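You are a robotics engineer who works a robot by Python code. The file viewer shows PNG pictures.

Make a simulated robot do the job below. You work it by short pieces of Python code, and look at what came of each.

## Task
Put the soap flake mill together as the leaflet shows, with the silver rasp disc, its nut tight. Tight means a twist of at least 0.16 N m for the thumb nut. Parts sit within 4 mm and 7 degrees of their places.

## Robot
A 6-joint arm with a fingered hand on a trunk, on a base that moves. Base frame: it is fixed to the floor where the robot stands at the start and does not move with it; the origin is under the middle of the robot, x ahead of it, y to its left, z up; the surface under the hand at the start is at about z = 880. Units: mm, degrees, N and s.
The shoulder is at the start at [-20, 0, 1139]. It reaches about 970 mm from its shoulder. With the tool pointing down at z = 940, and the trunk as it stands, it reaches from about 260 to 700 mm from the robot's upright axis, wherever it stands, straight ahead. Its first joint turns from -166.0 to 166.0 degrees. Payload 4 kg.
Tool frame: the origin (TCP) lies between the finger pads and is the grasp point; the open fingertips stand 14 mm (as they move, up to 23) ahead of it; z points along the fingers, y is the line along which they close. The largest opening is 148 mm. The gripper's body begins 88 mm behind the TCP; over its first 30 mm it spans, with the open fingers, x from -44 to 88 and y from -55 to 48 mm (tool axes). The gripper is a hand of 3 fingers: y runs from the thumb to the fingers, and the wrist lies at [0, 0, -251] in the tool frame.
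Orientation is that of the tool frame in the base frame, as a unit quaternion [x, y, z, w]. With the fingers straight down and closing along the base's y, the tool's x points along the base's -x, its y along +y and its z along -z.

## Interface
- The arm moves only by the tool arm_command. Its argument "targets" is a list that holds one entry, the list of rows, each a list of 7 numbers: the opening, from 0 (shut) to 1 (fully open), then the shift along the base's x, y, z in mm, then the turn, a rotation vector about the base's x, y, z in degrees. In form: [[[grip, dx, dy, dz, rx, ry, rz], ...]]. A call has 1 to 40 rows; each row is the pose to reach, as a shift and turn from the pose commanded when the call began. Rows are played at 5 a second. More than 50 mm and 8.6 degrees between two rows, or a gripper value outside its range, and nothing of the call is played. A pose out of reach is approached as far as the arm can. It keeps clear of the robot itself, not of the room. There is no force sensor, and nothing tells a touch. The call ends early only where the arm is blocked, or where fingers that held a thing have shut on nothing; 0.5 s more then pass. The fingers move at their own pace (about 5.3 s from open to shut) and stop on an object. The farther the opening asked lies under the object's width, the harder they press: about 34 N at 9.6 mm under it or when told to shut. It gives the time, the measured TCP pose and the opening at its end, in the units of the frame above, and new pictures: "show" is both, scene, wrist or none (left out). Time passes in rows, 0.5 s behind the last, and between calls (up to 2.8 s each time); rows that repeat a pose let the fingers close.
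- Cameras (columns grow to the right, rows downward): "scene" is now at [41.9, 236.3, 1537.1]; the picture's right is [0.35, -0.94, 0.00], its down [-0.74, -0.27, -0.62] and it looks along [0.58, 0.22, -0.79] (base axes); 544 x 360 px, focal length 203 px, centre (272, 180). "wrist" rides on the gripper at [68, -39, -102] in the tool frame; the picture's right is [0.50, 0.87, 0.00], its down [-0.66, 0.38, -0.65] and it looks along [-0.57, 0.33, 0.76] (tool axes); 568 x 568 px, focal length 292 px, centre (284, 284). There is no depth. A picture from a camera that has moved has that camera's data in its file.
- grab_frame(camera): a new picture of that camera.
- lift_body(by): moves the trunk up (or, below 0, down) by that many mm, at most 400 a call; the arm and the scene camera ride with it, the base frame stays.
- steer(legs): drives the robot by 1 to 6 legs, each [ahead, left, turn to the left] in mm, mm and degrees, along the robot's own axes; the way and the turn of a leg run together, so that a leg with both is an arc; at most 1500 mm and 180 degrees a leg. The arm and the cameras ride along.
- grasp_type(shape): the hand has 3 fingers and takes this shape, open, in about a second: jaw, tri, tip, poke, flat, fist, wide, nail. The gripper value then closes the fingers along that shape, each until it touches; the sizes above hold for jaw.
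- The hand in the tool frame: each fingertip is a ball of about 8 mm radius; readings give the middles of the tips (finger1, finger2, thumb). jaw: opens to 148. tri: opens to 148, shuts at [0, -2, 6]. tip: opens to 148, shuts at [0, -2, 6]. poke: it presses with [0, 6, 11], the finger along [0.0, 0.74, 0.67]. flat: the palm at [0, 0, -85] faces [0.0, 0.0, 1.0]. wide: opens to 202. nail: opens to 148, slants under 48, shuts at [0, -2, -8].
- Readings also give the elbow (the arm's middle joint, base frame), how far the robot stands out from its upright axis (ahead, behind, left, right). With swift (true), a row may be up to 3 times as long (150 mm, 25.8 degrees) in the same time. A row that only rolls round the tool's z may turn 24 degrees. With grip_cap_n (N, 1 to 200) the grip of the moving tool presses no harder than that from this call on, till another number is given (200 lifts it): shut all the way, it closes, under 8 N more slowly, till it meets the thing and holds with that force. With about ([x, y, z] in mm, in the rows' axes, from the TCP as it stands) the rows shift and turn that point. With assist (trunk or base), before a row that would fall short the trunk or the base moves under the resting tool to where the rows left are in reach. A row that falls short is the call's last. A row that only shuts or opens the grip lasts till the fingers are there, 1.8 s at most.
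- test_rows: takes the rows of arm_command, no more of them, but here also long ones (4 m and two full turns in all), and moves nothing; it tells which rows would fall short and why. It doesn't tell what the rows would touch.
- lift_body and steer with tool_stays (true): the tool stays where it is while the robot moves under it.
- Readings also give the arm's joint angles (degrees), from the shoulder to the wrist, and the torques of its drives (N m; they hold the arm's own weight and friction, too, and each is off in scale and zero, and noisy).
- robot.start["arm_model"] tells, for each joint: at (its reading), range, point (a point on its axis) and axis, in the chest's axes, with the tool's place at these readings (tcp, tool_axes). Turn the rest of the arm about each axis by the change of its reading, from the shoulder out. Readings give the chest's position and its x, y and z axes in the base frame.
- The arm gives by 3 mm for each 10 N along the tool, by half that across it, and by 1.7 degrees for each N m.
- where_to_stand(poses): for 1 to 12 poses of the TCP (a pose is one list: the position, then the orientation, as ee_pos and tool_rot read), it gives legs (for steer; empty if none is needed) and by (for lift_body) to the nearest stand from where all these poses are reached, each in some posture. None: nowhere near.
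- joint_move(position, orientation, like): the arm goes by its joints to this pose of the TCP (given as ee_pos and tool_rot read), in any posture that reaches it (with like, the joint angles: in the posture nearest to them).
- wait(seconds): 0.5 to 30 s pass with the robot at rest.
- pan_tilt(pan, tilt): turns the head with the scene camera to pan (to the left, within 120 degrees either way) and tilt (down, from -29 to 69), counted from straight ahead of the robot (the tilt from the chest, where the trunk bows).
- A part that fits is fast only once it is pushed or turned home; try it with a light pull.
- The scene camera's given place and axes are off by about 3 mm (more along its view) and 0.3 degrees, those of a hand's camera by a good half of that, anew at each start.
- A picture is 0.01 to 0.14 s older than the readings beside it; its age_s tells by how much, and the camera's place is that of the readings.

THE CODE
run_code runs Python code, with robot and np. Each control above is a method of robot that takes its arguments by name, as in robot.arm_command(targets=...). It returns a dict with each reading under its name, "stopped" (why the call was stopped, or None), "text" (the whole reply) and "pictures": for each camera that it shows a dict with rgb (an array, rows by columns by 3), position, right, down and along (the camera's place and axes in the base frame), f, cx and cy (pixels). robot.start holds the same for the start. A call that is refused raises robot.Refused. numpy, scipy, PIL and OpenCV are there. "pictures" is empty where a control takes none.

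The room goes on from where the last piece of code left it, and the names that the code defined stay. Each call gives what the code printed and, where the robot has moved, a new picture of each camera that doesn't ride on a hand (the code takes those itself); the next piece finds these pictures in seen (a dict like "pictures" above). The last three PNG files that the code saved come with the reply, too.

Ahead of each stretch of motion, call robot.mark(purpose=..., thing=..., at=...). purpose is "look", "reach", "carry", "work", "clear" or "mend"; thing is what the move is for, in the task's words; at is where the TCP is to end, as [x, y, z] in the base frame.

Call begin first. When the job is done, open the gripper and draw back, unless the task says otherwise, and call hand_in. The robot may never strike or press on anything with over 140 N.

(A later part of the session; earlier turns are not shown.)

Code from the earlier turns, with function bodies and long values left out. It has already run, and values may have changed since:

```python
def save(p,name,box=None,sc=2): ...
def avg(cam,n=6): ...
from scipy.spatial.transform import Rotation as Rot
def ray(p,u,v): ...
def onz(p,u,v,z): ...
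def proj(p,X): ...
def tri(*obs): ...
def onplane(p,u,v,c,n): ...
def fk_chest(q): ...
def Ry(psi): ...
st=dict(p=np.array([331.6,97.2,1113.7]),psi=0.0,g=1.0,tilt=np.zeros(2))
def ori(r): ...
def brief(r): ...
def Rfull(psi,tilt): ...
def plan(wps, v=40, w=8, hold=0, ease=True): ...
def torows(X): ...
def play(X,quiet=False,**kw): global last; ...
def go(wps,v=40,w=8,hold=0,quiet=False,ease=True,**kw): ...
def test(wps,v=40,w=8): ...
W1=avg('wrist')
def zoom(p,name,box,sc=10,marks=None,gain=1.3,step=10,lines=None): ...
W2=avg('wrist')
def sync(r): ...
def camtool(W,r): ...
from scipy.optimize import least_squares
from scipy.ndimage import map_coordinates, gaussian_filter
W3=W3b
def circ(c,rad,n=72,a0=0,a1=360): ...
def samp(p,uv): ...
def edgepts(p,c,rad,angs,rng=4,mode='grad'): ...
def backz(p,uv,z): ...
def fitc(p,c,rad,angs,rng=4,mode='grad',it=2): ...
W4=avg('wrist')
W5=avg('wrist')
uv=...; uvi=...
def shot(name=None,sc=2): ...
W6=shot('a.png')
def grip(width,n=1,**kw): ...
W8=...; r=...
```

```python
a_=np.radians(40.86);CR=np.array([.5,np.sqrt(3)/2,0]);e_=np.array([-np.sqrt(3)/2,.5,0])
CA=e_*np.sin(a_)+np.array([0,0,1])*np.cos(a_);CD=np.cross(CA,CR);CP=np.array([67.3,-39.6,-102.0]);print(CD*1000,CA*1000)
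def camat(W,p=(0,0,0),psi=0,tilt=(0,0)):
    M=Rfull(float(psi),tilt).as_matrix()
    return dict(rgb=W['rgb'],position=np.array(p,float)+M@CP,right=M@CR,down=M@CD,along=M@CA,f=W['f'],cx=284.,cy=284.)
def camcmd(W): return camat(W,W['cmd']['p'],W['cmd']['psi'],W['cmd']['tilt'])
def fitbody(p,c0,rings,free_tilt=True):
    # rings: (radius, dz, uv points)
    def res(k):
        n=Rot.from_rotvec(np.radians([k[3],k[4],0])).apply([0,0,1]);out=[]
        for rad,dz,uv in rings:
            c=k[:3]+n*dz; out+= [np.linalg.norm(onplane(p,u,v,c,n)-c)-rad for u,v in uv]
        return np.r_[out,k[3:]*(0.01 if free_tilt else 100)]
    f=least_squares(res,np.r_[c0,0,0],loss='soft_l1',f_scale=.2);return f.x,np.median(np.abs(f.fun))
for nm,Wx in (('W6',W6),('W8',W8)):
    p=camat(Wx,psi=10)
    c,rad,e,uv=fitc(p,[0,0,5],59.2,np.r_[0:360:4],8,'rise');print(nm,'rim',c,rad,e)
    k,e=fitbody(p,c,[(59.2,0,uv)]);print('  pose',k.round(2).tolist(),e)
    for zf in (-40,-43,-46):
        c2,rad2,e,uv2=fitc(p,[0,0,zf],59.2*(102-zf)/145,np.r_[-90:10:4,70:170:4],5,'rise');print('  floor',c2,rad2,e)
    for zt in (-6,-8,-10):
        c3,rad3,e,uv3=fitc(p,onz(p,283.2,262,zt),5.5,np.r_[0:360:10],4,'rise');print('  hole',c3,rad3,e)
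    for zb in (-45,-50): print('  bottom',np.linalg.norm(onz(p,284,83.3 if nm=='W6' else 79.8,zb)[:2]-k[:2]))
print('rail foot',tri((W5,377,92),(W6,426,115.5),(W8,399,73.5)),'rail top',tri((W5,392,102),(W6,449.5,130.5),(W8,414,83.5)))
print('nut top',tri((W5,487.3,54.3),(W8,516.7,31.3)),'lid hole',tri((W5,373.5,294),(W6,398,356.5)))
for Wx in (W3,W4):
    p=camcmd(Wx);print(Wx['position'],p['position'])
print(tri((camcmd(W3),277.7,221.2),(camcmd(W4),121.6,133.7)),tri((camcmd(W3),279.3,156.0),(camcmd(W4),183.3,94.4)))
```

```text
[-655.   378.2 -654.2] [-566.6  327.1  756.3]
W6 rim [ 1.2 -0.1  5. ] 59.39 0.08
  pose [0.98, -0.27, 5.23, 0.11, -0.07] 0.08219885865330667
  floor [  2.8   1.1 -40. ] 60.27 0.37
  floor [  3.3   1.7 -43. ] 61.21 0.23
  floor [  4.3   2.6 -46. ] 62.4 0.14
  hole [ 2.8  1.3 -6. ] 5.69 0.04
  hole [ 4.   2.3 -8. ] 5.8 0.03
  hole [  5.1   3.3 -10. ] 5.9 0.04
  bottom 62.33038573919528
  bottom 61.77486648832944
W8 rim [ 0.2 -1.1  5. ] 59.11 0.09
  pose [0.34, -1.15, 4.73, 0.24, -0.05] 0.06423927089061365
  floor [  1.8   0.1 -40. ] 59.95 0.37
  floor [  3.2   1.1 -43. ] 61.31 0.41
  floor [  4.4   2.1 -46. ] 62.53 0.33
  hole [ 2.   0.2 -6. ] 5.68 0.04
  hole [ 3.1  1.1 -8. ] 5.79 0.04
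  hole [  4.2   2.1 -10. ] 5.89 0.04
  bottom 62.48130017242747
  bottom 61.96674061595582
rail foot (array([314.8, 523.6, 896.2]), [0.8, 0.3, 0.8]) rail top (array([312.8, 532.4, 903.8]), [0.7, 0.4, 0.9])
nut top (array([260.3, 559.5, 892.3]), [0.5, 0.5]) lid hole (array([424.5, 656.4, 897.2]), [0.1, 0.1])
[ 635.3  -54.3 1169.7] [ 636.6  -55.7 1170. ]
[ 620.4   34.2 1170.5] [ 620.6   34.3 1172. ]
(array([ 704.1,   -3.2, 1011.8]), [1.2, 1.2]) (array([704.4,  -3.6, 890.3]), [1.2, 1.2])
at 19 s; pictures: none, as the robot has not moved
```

```python
gb=lambda v:(v[:,1]-v[:,2])
views=[W1,W2,W3,W4]
far=[];near=[]
for i,p in enumerate(views):
    an=np.r_[-50:30:4,52:90:4] if i<3 else np.r_[-60:-10:4,20:80:4]
    c,rad,e,uv=fitc(p,[701.5,-3,893],85,an,5,lambda v:-v[:,2]);far.append(uv);print(i,c,rad,e)
    if i<2:
        c,rad,e,uv=fitc(p,[701.5,-3,880],85,np.r_[160:280:4],4,lambda v:-v[:,2]);near.append(uv);print('  near',c,rad,e)
c,rad,e,uvfull=fitc(W3,[701.5,-3,893],85,np.r_[125:450:4],5,lambda v:-v[:,2]);far[2]=uvfull;print(c,rad,e)
obs={'tip':[(322.3,337.6),(289.0,311.5),(277.7,221.2),(121.6,133.7)],'foot':[(316.3,290.8),(288.1,265.2),(279.3,156.0),(183.3,94.4)],
'ptop':[(358.3,320.6),(330.8,297.2),(367.2,220.8),(269,159.7)],'pfoot':[(352.3,296.8),(326.5,273.6),(352.4,187.5),(272,133.5)]}
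def pert(p,k):
    M=Rot.from_rotvec(np.radians(k[3:6])).as_matrix()
    return dict(p,position=p['position']+k[:3],right=M@p['right'],down=M@p['down'],along=M@p['along'])
def res(k):
    x,y,zt,zf,px,py,zp,rad,zb=k[:9];out=[]
    P3=dict(tip=[x,y,zt],foot=[x,y,zf],ptop=[px,py,zp],pfoot=[px,py,zf])
    for i,p in enumerate(views):
        kk=k[9+6*i:15+6*i];q=pert(p,kk);out+=list(kk[:3]/.9)+list(kk[3:]/.15)
        for n_ in obs: out+=list((proj(q,P3[n_])-obs[n_][i])/(.3 if n_ in('tip','ptop') else .5))
        X=backz(q,far[i],zf-1.);out+=list((np.hypot(X[:,0]-x,X[:,1]-y)-rad)/(1.5 if i<2 else .8))
        if i<2: X=backz(q,near[i],zb+1);out+=list((np.hypot(X[:,0]-x,X[:,1]-y)-rad)/1.5)
    return np.array(out)
f=least_squares(res,np.r_[701,-3,1013,894,678,69,960,85,880,np.zeros(24)],loss='soft_l1');print(f.x[:9]);print(f.x[9:].reshape(4,6).round(2).tolist())
print(np.sqrt(np.diag(np.linalg.inv(f.jac.T@f.jac)))[:9])
MILL=f.x[:9].copy();W3c=pert(W3,f.x[21:27])
def toolpose(q):
    M=np.array([q['right'],q['down'],q['along']]).T@np.array([CR,CD,CA]);U,_,V=np.linalg.svd(M);M=U@V
    y,t=ori(dict(tool_rot=Rot.from_matrix(M).as_quat()));return q['position']-M@CP,round(y,2),t.round(2).tolist()
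print(toolpose(W3c),toolpose(W3),toolpose(W4),toolpose(W5),toolpose(W6),toolpose(W8))
```

```text
0 [698.4  -3.9 893. ] 86.96 0.2
  near [700.6  -2.1 880. ] 87.59 0.13
1 [697.7  -4.2 893. ] 87.09 0.17
  near [698.8  -3.4 880. ] 87.55 0.14
2 [701.5  -3.  893. ] 87.13 0.09
3 [701.3  -3.6 893. ] 86.82 0.13
[701.4  -3.1 893. ] 87.2 0.1
[ 701.1   -2.7 1013.   893.5  678.5   69.7  959.9   87.1  879.8]
[[-0.2, -0.37, 0.72, 0.02, -0.11, -0.03], [1.3, 0.47, -0.1, 0.05, -0.14, 0.01], [-1.01, -0.12, -1.13, 0.09, -0.13, -0.02], [0.13, 0.05, 0.25, 0.15, 0.05, 0.01]]
[1.  0.7 1.3 2.  1.  0.9 1.7 0.6 1.6]
(array([ 693.4,   -3.6, 1066.4]), np.float64(10.03), [0.03, 0.15]) (array([ 694.2,   -3.7, 1067.4]), np.float64(10.05), [-0.06, 0.27]) (array([ 679.7,   84.6, 1068.3]), np.float64(9.99), [-0.15, 0.07]) (array([ 389.2,  511.3, 1010. ]), np.float64(9.97), [-0.2, 0.01]) (array([392.1, 511.3, 933.9]), np.float64(9.93), [-0.09, 0.12]) (array([ 404.5,  509.9, 1009.2]), np.float64(10.05), [0.01, -0.04])
at 19 s; pictures: none, as the robot has not moved
```

```python
wp=[(530,475,1055),(615,320,1072),(680,85,1068),(703.2,-3.2,1063)]
test(wp)
r=go(wp,hold=1)
W9=shot('a.png');S4=avg('scene');zoom(S4,'b.png',(400,40,520,130),9)
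```

```text
18 every row is in reach
fingertips at the last pose, as now bent (base frame): [[640.0, 20.0, 1056.0], [755.0, 41.0, 1056.0], [714.0, -68.0, 1055.0]]
STOPPED time_s: 21.0
ee_pos: [623.8, 290.5, 1071.6]
tool_rot: [-0.087, 0.996, 0.0, 0.0]
grip_width: 62.7
shape: jaw
fingertips: [[27.1, 14.9, 6.5], [-28.0, 16.3, 6.2], [-0.6, -47.4, 6.3]]
joint angles: [-19.3, 45.4, 0.0, 47.4, -2.2, 80.8, -78.1]
joint torques: [-1.41, -25.17, -0.47, -8.12, -0.04, -0.04, -0.09]
elbow: [301.5, 163.9, 1340.4]
joints allow a turn about the tool's z of: [250.0, -90.0]
trunk travel left (down, up): [-287.0, 30.0]
robot x, y, heading: [19.5, 53.2, 2.5]
stands out: [671.0, 268.0, 363.0, 260.0]
chest position: [-26.6, 52.3, 1142.8]
chest axes: [[0.9922, 0.0412, -0.1176], [-0.0415, 0.9991, -0.0004], [0.1175, 0.0053, 0.9931]]
head pan, tilt: [20.5, 66.0]
stopped in row 10: the held thing left the tool; the commanded pose is now the measured one
Traceback (most recent call last):
  File "code23", line 4, in <module>
    r=go(wp,hold=1)
  File "code9", line 53, in go
    def go(wps,v=40,w=8,hold=0,quiet=False,ease=True,**kw): return play(plan(wps,v,w,hold,ease),quiet,**kw)
                                                                   ~~~~^^^^^^^^^^^^^^^^^^^^^^^^^^^^^^^^^^^^
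  File "code9", line 50, in play
    print('STOPPED',r['text']); raise RuntimeError('stopped')
                                ^^^^^^^^^^^^^^^^^^^^^^^^^^^^^
RuntimeError: stopped
at 21 s; pictures: scene
```

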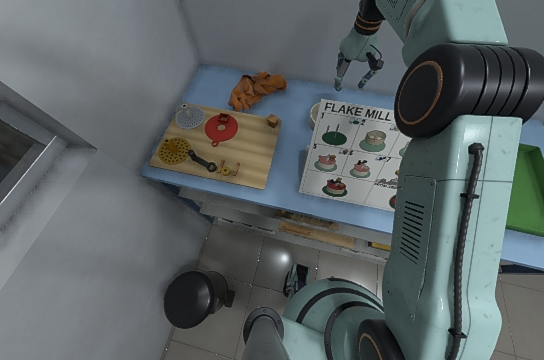

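```python
sync(last);st['tilt']=np.zeros(2)
W9=shot('a.png');S4=avg('scene');zoom(S4,'b.png',(250,30,400,150),8)
print(toolpose(W9))
```

```text
(array([ 624.7,  290.3, 1072. ]), np.float64(10.04), [-0.1, 0.02])
at 23 s; pictures: a.png, b.png
```

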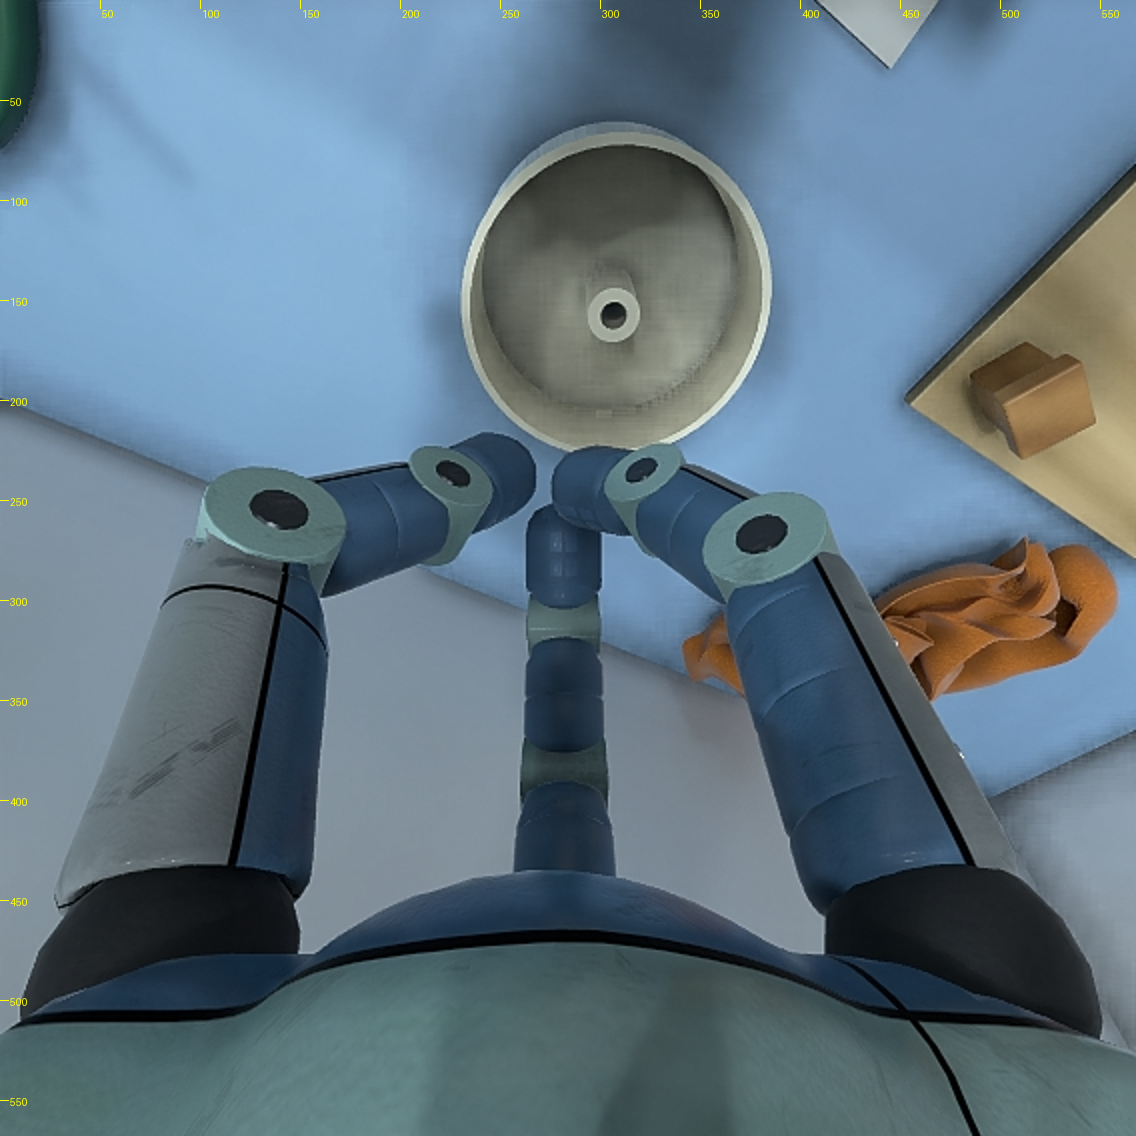

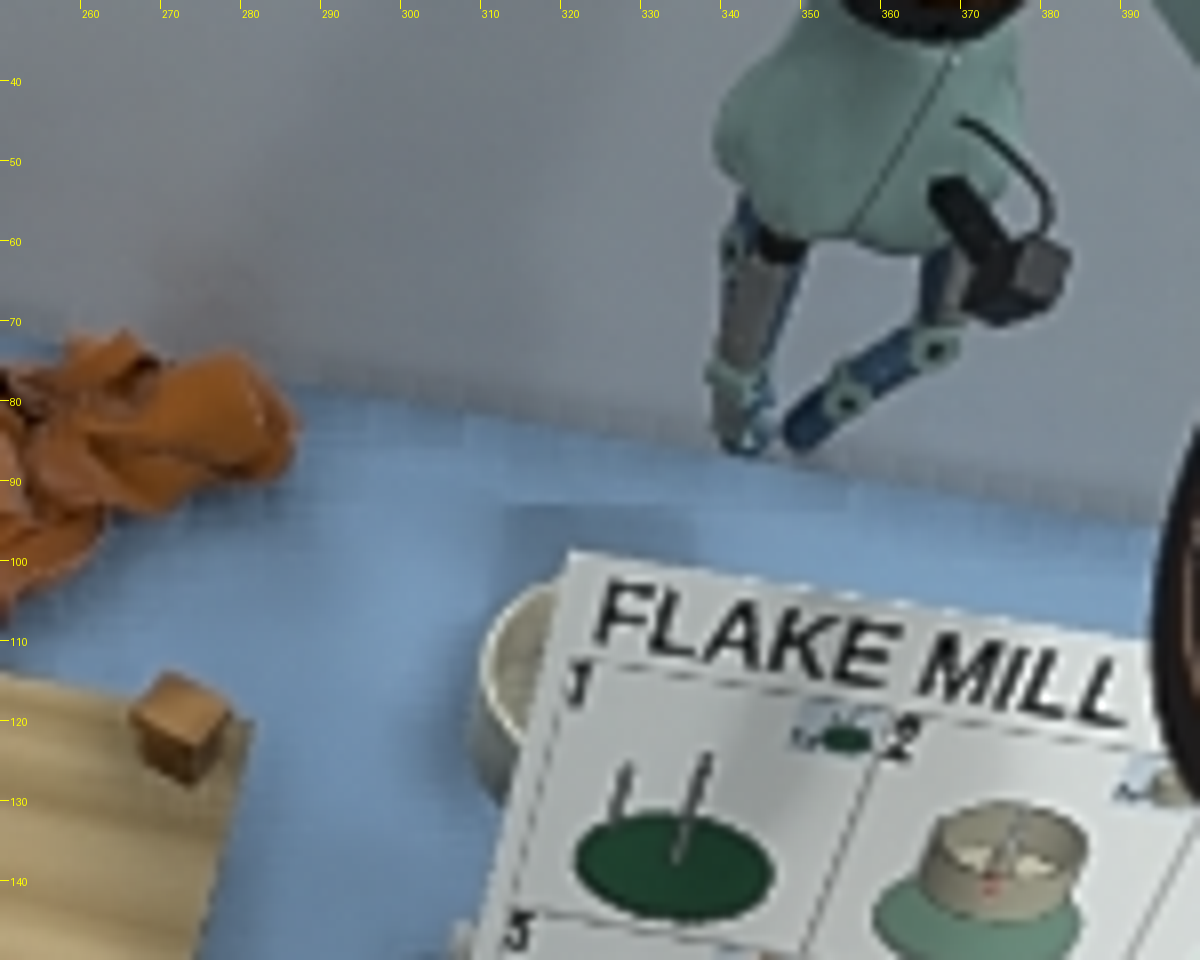

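```python
c,rad,e,uv=fitc(W9,onz(W9,307,160,925),59.2,np.r_[80:360:4],5,'rise');print(c,rad,e)
k,e=fitbody(W9,c,[(59.2,0,uv)],False);print('rim',k,e);BW=k[:3]
for zt in (-6,-8,-10): print(fitc(W9,onz(W9,307,157.5,k[2]+zt),5.6,np.r_[0:360:10],3,'rise')[:3],fitc(W9,onz(W9,307,157.5,k[2]+zt),11,np.r_[0:360:10],3,'fall')[:3])
Ct=dict(position=CP,right=CR,down=CD,along=CA,f=W9['f'],cx=284,cy=284)
e1=np.array([np.sqrt(3)/2,.5,0]);n1=np.array([.5,-np.sqrt(3)/2,0])
def fj(uvs,which):
    out=[]
    for u,v in uvs:
        if which=='t': X=onplane(Ct,u,v,np.array([10,0,0]),np.array([1,0,0]));out.append((-X[1],X[2]))
        else: X=onplane(Ct,u,v,10*n1,n1);out.append((X@e1,X[2]))
    return np.array(out).round(1).tolist()
print('open',fj([(48.5,242),(65,167.5)],'t'),fj([(516,242),(495,168)],'f'))
print('bowl',fj([(29,243),(103,184)],'t'),fj([(528.5,241),(475,176)],'f'))
print('shut',fj([(140,255),(226,237)],'t'),fj([(381,267),(321,235)],'f'))
print('board corner',tri((W5,137.5,268),(W9,455,200)),'table pt',onz(W9,452,199,880))
zoom(W9,'a.png',(440,150,568,250),10);zoom(W5,'b.png',(120,225,220,315),12);zoom(W6,'c.png',(95,285,200,390),11)
```

```text
[614.9 306.3 925. ] 59.59 0.06
rim [614.6 305.9 926.6  -0.    0. ] 0.05620404216798747
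(array([614.2, 305.4, 920.6]), 5.43, 0.08) (array([614.1, 305.4, 920.6]), 10.92, 0.07)
(array([614.6, 305.9, 918.6]), 5.47, 0.09) (array([614.5, 305.9, 918.6]), 11.0, 0.07)
(array([615. , 306.4, 916.6]), 5.52, 0.08) (array([614.9, 306.4, 916.6]), 11.09, 0.07)
open [[67.5, -46.4], [79.5, -16.3]] [[66.2, -45.3], [77.5, -13.8]]
bowl [[70.0, -48.7], [69.4, -15.9]] [[68.1, -46.4], [72.3, -13.2]]
shut [[50.2, -39.1], [30.0, -13.9]] [[37.0, -35.7], [21.3, -5.5]]
board corner (array([553. , 461.8, 887.5]), [1.3, 1.3]) table pt [553.5 462.6 880. ]
at 23 s; pictures: a.png, b.png, c.png
```

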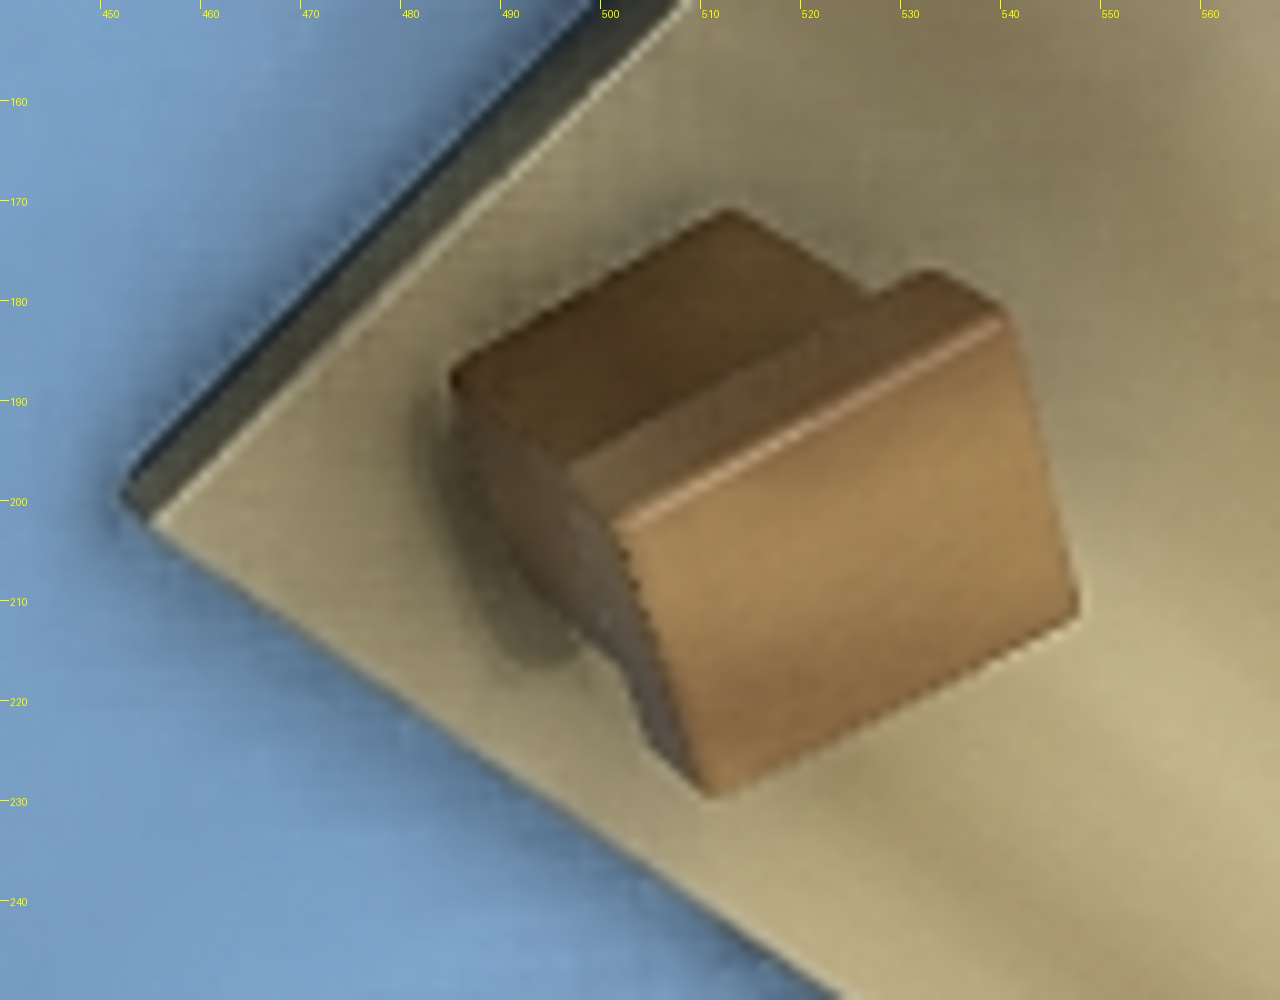

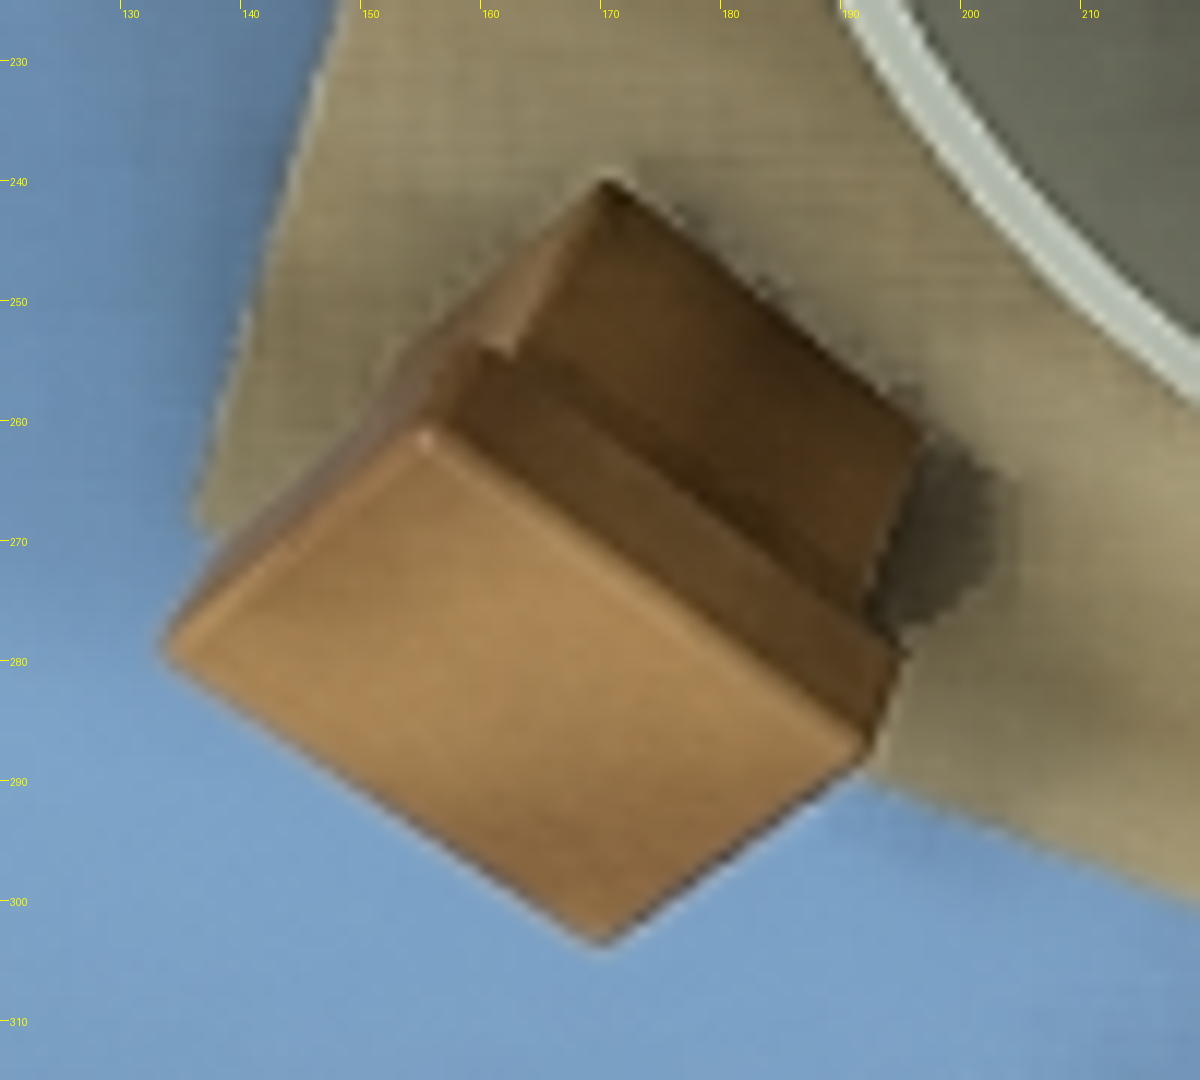

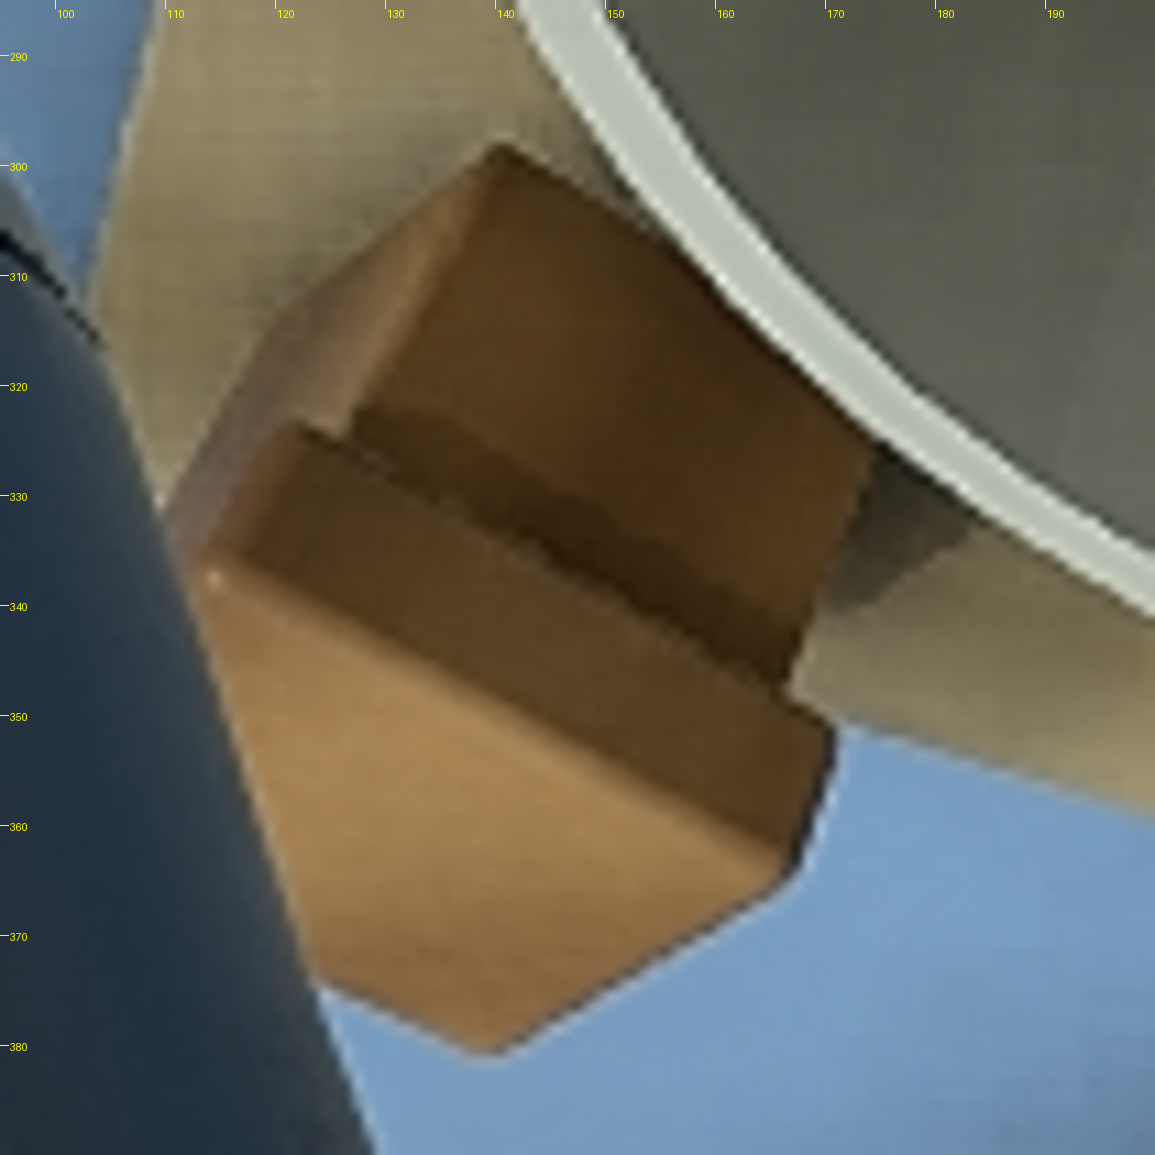

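```python
print('strut',onz(W1,372,228,882),'foot corner',onz(W1,324,217,882),onz(W9,445,34,882))
robot.mark(purpose='mend',thing='bowl',at=[614.6,305.9,914])
wp=[(616,304,1000,35,40),(614.8,305.9,955,45,42)]
test(wp+[(614.8,305.9,914)])
r=go(wp,v=20,grip_cap_n=200)
W10=shot('a.png')
p=camcmd(W10)
c,rad,e,uv=fitc(p,BW,59.2,np.r_[200:310:3],6,'rise');k,e=fitbody(p,c,[(59.2,0,uv)],False);print(c,rad,k,e,toolpose(W10))
print(fitc(p,[614.6,305.9,918.6],5.5,np.r_[0:360:10],6,'rise')[:3])
```

```text
strut [539.6   5.3 882. ] foot corner [563.7 -78.5 882. ] [487.7 333.8 882. ]
8 every row is in reach
fingertips at the last pose, as now bent (base frame): [[610.0, 303.0, 908.0], [619.0, 313.0, 908.0], [627.0, 294.0, 909.0]]
t 24.7 pos [615.5, 306.7, 957.1] err [0.7 0.8 2.1] psi 45.1 tilt [-0.11, -0.04] w 42.6 stopped None
  q [-20.5, 49.8, 0.0, 58.3, -2.6, 65.7, -111.2] tq [-1.04, -26.55, -0.4, -7.16, 0.06, -0.18, -0.14] 
  tips [[24.7, 14.3, 5.5], [-24.8, 13.6, 6.0], [-0.1, -29.1, 5.6]] chest [-26.4, 51.9, 1142.8] elbow [313.4, 174.3, 1316.2]
[614.9 304.7 926.6] 58.29 [615.2 305.9 924.6  -0.   -0. ] 0.0318565270158544 (array([615.8, 305.9, 957.1]), np.float64(45.15), [-0.2, 0.14])
(array([614.9, 305. , 918.6]), 5.48, 0.03)
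at 25 s; pictures: scene, a.png
```

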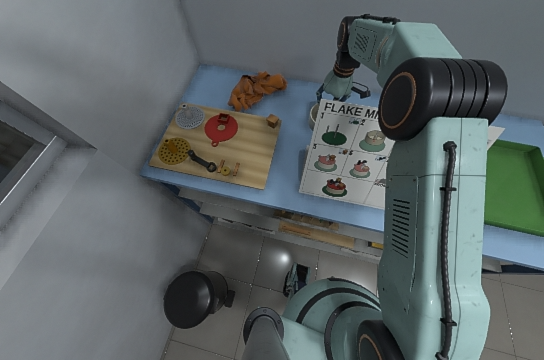

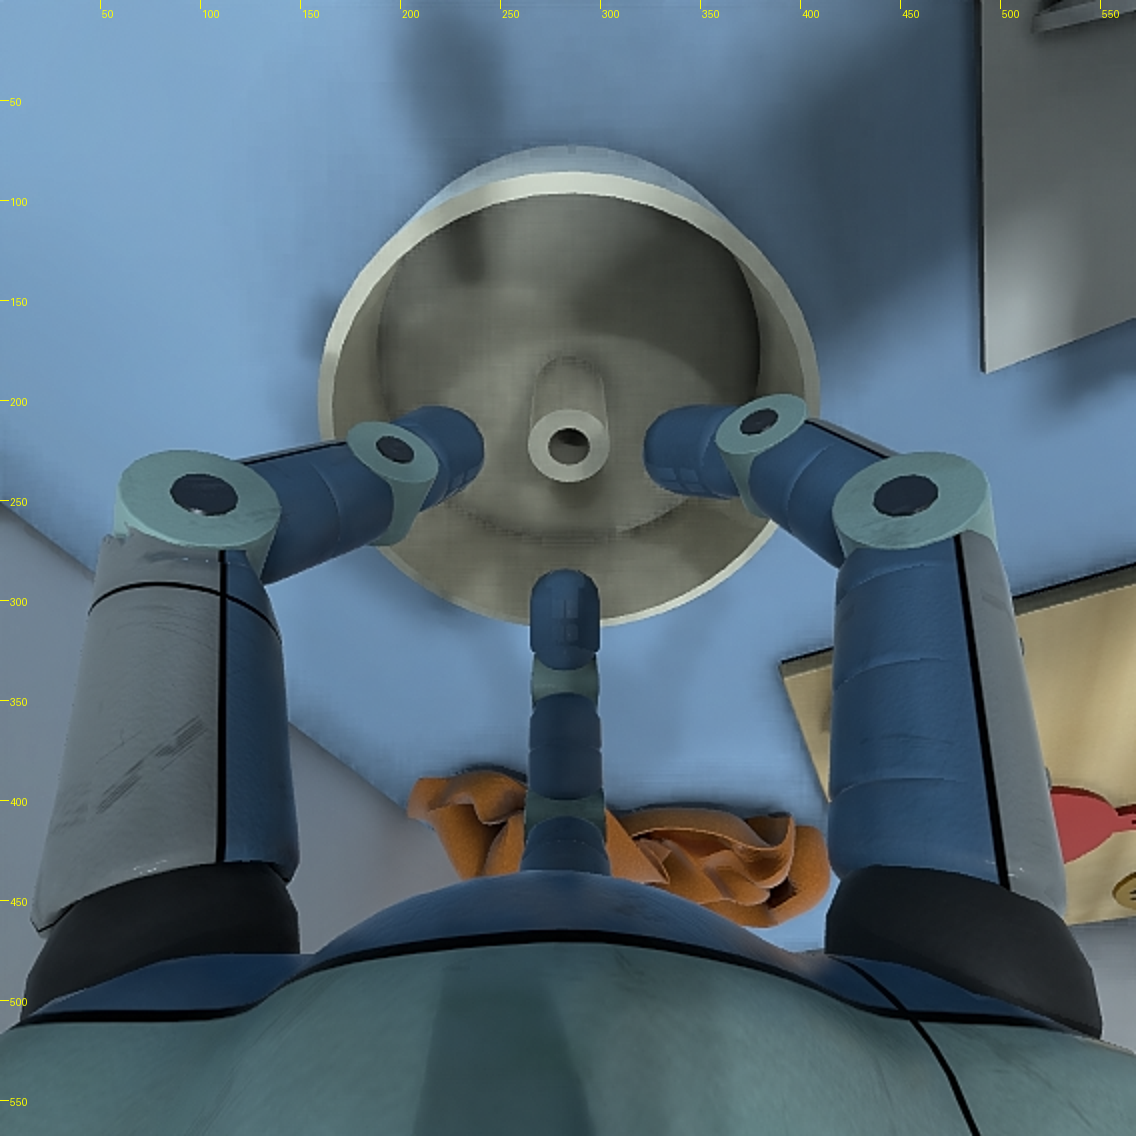

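```python
r=go([(615.2,305.9,912,45,34)],v=15)
r=grip(0,2)
W11=shot('a.png')
if 15<r['grip_width']<26:
    robot.mark(purpose='carry',thing='bowl',at=[703,-3,930])
    r=go([(615.2,305.9,928,45),(640,260,936,33),(668,195,938,20)],v=15)
    W12=shot('b.png')
```

```text
t 25.8 pos [615.7, 306.0, 912.9] err [0.5 0.1 0.9] psi 45.0 tilt [0.15, -0.06] w 33.2 stopped None
  q [-20.3, 53.1, 0.0, 59.3, -2.7, 61.3, -111.2] tq [-1.15, -26.11, -0.51, -7.05, -0.04, -0.18, -0.12] 
  tips [[18.8, 11.0, 4.3], [-19.4, 10.8, 5.1], [-0.5, -22.7, 4.5]] chest [-26.5, 51.8, 1142.8] elbow [321.9, 177.9, 1298.3]
t 27.3 pos [615.7, 306.0, 912.6] err [0.5 0.1 0.6] psi 45.0 tilt [0.15, -0.06] w 17.9 stopped None
  q [-20.3, 53.1, 0.0, 59.3, -2.7, 61.3, -111.2] tq [-1.18, -26.74, -0.51, -7.87, 0.1, -0.11, -0.15] 
  tips [[15.3, 8.1, 4.9], [-14.5, 7.2, 4.8], [-0.3, -12.1, 3.8]] chest [-26.3, 51.9, 1142.8] elbow [321.9, 177.9, 1298.3]
t 30.2 pos [668.4, 195.7, 937.7] err [ 0.4  0.7 -0.3] psi 20.3 tilt [-0.13, 0.09] w 17.8 stopped None
  q [-9.9, 54.5, 0.0, 51.3, -1.3, 67.6, -97.5] tq [-1.01, -28.21, -0.47, -7.8, -0.02, -0.17, -0.16] 
  tips [[15.3, 8.1, 4.9], [-12.9, 7.6, 4.7], [-0.3, -12.1, 3.8]] chest [-26.1, 51.8, 1142.8] elbow [341.5, 124.0, 1286.3]
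at 30 s; pictures: scene, a.png, b.png
```

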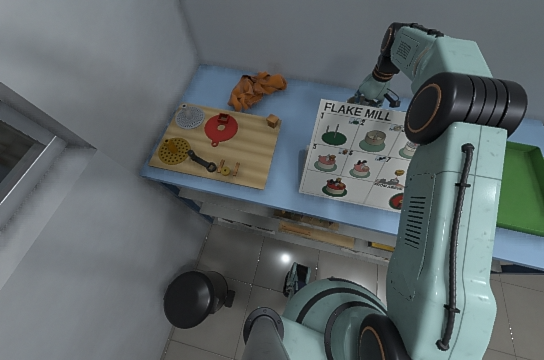

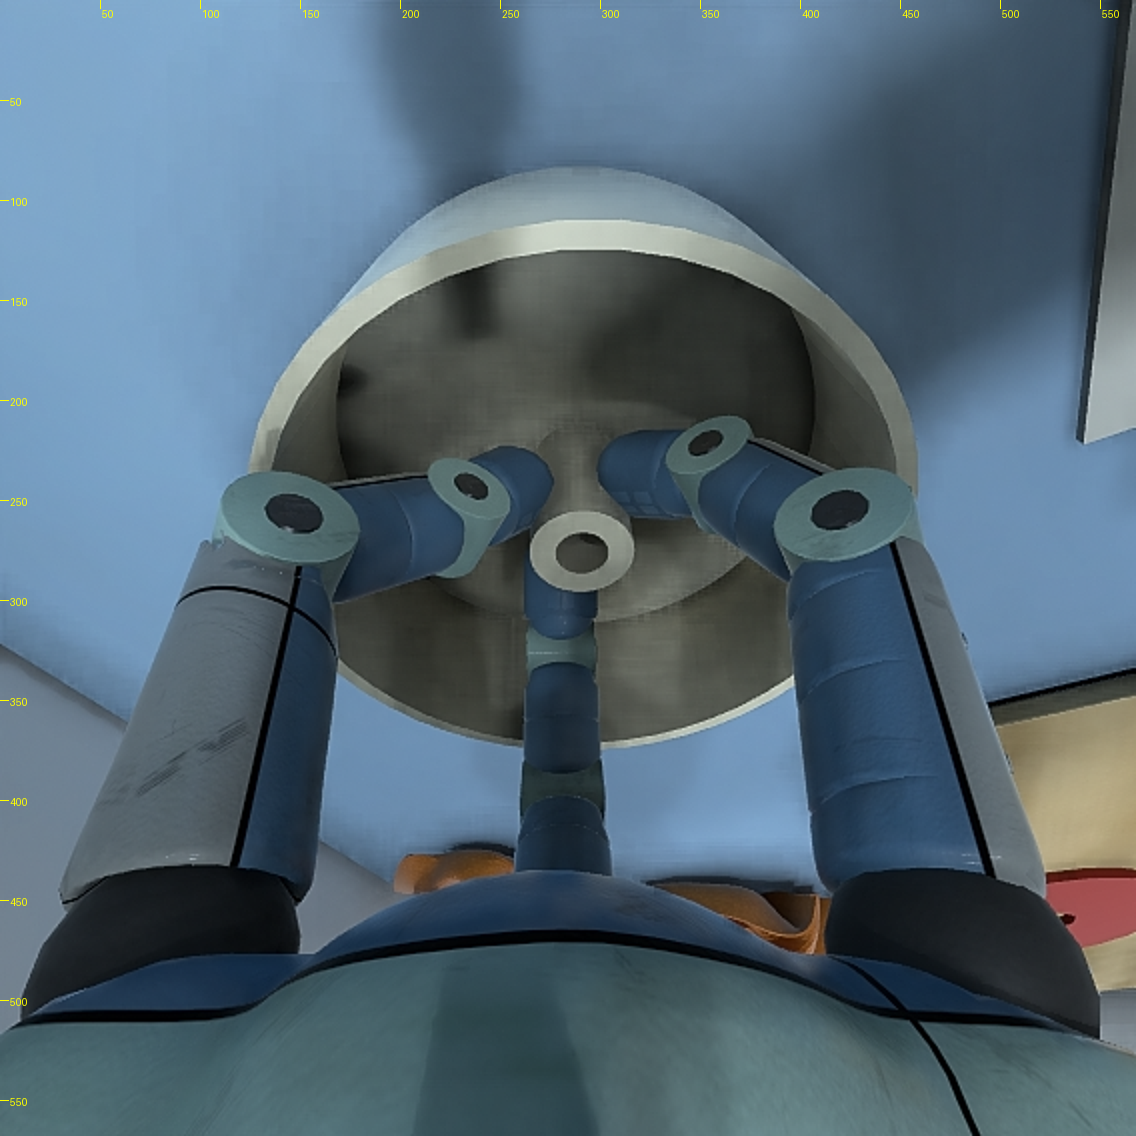

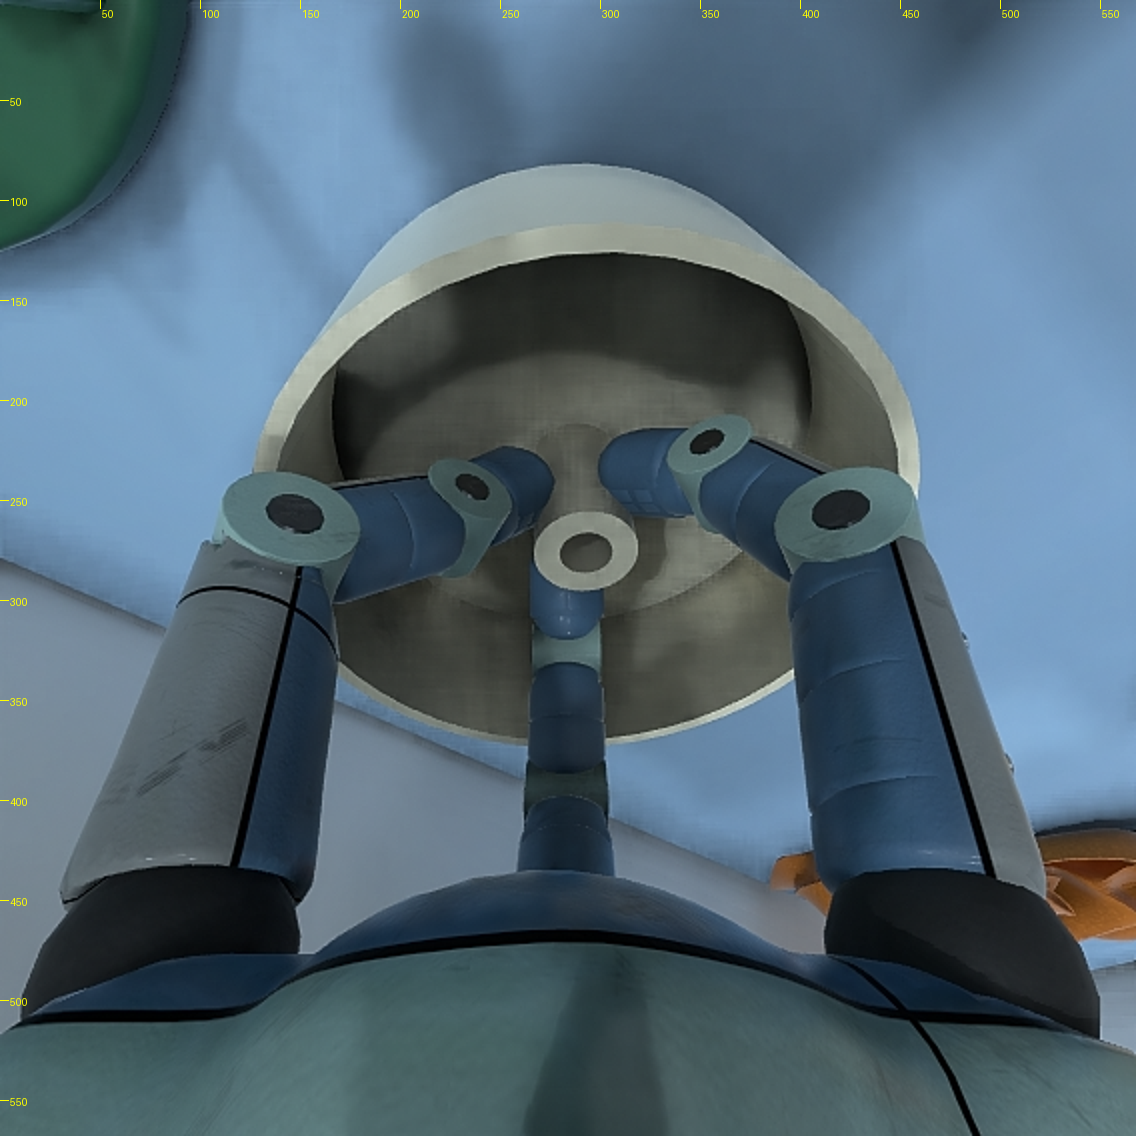

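```python
def ring(rad,z,angs,c=(0,0),mode='grad'):
    a=np.radians(angs);e=np.stack([np.cos(a),np.sin(a),0*a],1)
    return [(np.r_[c,z]+rad*ei,np.array([-ei[1],ei[0],0]),ei,mode) for ei in e]
def seg(A,B,n=8,out=None,mode='grad',t0=.12,t1=.88):
    A=np.array(A,float);B=np.array(B,float);t=(B-A)/np.linalg.norm(B-A)
    o=np.array([t[1],-t[0],0]) if out is None else np.array(out,float)
    return [(A+(B-A)*s,t,o,mode) for s in np.linspace(t0,t1,n)]
def bodyR(k): return Rot.from_rotvec(np.radians([k[3],k[4],0]))*Rot.from_euler('z',k[5],degrees=True)
def track(p,model,k0,rngs=(6,4,2.5,2),ok=None,prior=(0,0,0,0,0,100),minc=10):
    k=np.array(k0,float);k0=k.copy();P=np.array([m[0] for m in model]);T=np.array([m[1] for m in model]);E=np.array([m[2] for m in model])
    for rng in rngs:
        R=bodyR(k);X=R.apply(P)+k[:3];U=proj(p,X);tg=proj(p,X+.5*R.apply(T))-U
        N=np.stack([tg[:,1],-tg[:,0]],1);N/=np.linalg.norm(N,axis=1)[:,None]
        N*=np.where((N*(proj(p,X+.5*R.apply(E))-U)).sum(1)<0,-1,1)[:,None]
        s=np.arange(-rng-.7,rng+.71,.1);V=samp(p,U[:,None,:]+s[None,:,None]*N[:,None,:]);idx=[];Q=[]
        for i,m in enumerate(model):
            if not(3<U[i,0]<p['rgb'].shape[1]-3 and 3<U[i,1]<p['rgb'].shape[0]-3) or (ok is not None and not ok(*U[i])): continue
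            v=V[i];d=v[14:]-v[:-14];mode=m[3]
            if callable(mode): f=mode(v);g=f[:-14]-f[14:]
            else: g=np.abs(d).sum(1) if mode=='grad' else d.sum(1)*(1 if mode=='rise' else -1)
            g=gaussian_filter(g,3);j=g.argmax()
            if g[j]<minc or j in(0,len(g)-1): continue
            idx.append(i);Q.append(U[i]+s[7+j]*N[i])
        idx=np.array(idx);Q=np.array(Q)
        f=least_squares(lambda x:np.r_[((proj(p,bodyR(x).apply(P[idx])+x[:3])-Q)*N[idx]).sum(1),np.repeat((x-k0)*np.array(prior)/10,100)],k,loss='cauchy',f_scale=max(.4,rng/5))
        k=f.x
    return k,len(idx),round(float(np.median(np.abs(f.fun[:len(idx)]))),2),proj(p,bodyR(k).apply(P[idx])+k[:3])
def pr(nm,t): print(nm,np.round(t[0],2).tolist(),t[1],t[2])
# body yaw = psi, so the camera stands at azimuth 210 in the body frame
BOWL=ring(59.2,46,np.r_[140:281:3,-15:18:3,44:76:3],mode='rise')+ring(62.8,46,np.r_[-15:18:3,44:76:3])+ring(62.4,0,np.r_[180:241:3])+ring(5.5,38,np.r_[0:360:15],mode='rise')+ring(11,38,np.r_[0:360:10],mode='fall')
t=track(camat(W10,psi=10),BOWL,[0,0,-76,0,0,10],ok=lambda u,v:v<200 or 255<u<315);pr('W10',t)
t=track(camat(W11,psi=10),BOWL,[-1,2,-33,0,0,10]);pr('W11',t)
t=track(camat(W12,psi=10),BOWL,t[0]);pr('W12',t);kb=t[0]
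zoom(W12,'a.png',(110,70,480,390),3.5,marks=t[3],step=50)
```

```text
W10 [0.09, -0.53, -75.91, -0.34, 0.21, 10.0] 135 0.11
W11 [-1.68, 0.56, -30.31, -1.4, -0.17, 10.0] 169 0.18
W12 [-1.8, -0.12, -30.41, -3.5, -0.72, 10.0] 170 0.19
at 30 s; pictures: a.png
```

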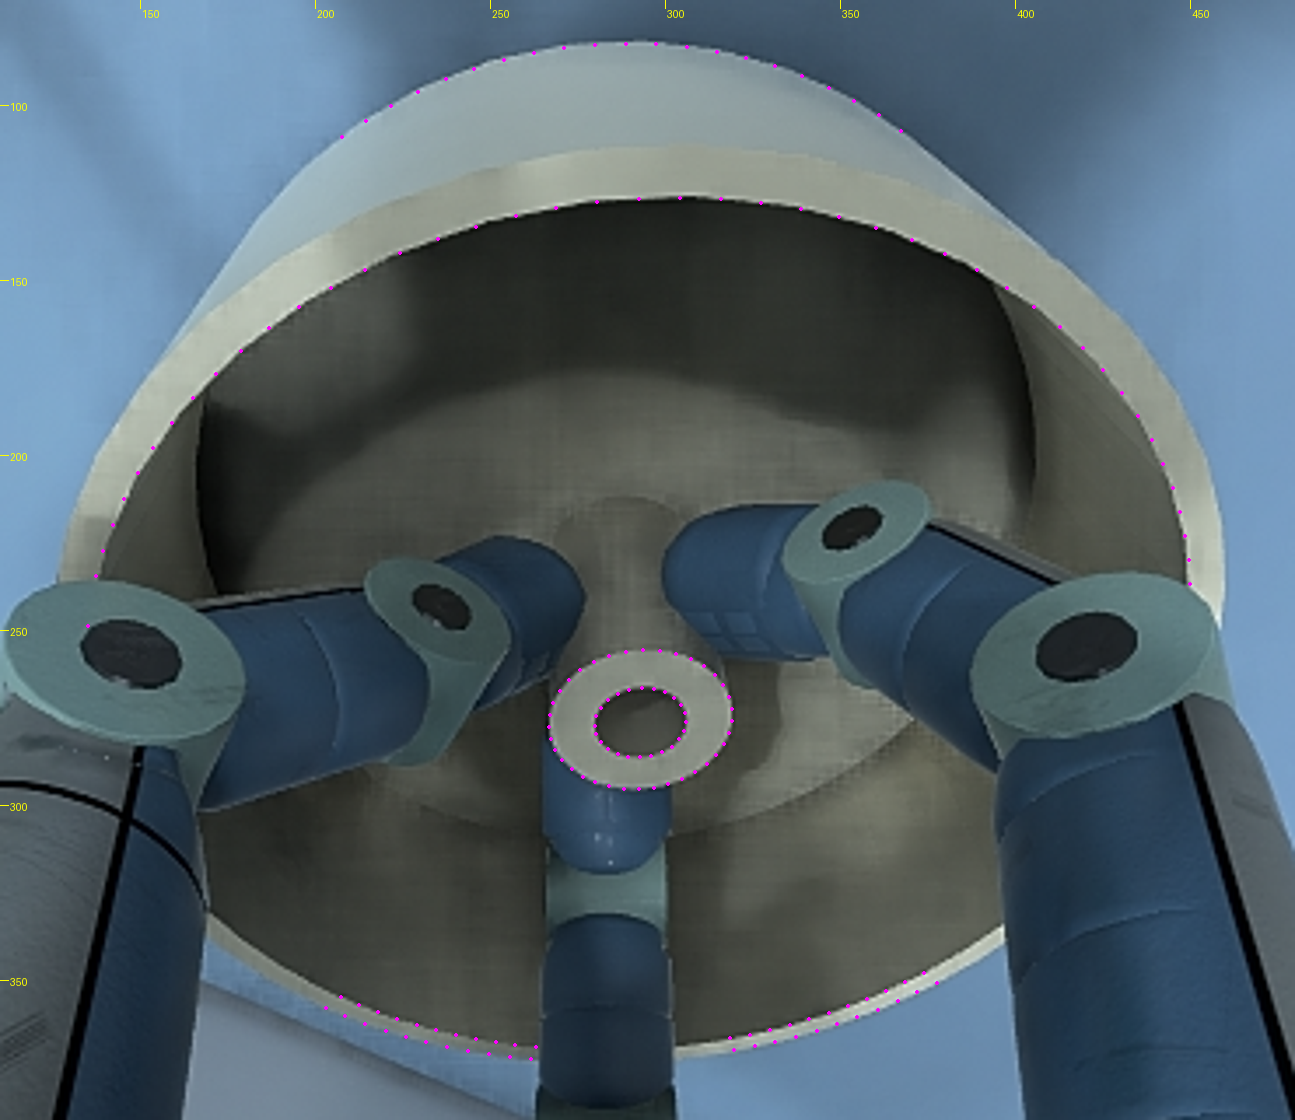

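```python
def tcp_for(target,off,tilt): return np.array(target,float)-Rot.from_rotvec(np.radians([tilt[0],tilt[1],0])).apply(off)
SP=np.array([703.7,-4.1])  # spindle in commanded coordinates
tl=(3.3,0.4)
T=tcp_for([*SP,1021],kb[:3],tl);print(T)
wp=[(672,165,1000,14,None,2,0.2),(682,95,1052,10,None,*tl),(*T,10)]
test(wp)
r=go(wp,v=25,hold=1)
W13=shot('a.png')
t=track(camat(W13,psi=10),BOWL,kb);pr('W13',t);kb=t[0];print(toolpose(W13))
```

```text
[ 705.7   -5.7 1051.4]
8 would fall short: row 8 (row 8: the arm is stretched; short by 5.0 mm and 0.0 degrees; no clear posture reaches the last pose from here; it does with the base 100.0 mm ahead and 0.0 to the left; it does with the tool turned by [3.0, -15.0, -1.0] degrees about the base axes; with assist the robot looks for a place from which the rows are in reach)
fingertips at the last pose, as now bent (base frame): [[690.0, 0.0, 1048.0], [718.0, 5.0, 1048.0], [709.0, -17.0, 1047.0]]
t 33.3 pos [704.1, -6.0, 1050.3] err [-1.6 -0.3 -1.1] psi 9.9 tilt [3.2, 0.16] w 17.6 stopped None
  q [8.7, 63.5, 0.0, 14.4, 4.2, 96.0, -105.8] tq [-0.07, -29.61, -0.57, -7.78, 0.06, -0.17, -0.14] 
  tips [[15.5, 9.1, 5.2], [-12.9, 7.6, 4.7], [-0.3, -12.1, 3.8]] chest [-26.1, 51.9, 1142.8] elbow [366.9, 15.7, 1230.2]
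W13 [-1.74, -0.04, -30.46, -3.37, -0.66, 10.0] 169 0.15
(array([ 705.9,   -7.4, 1050. ]), np.float64(9.99), [3.17, 0.33])
at 33 s; pictures: scene, a.png
```

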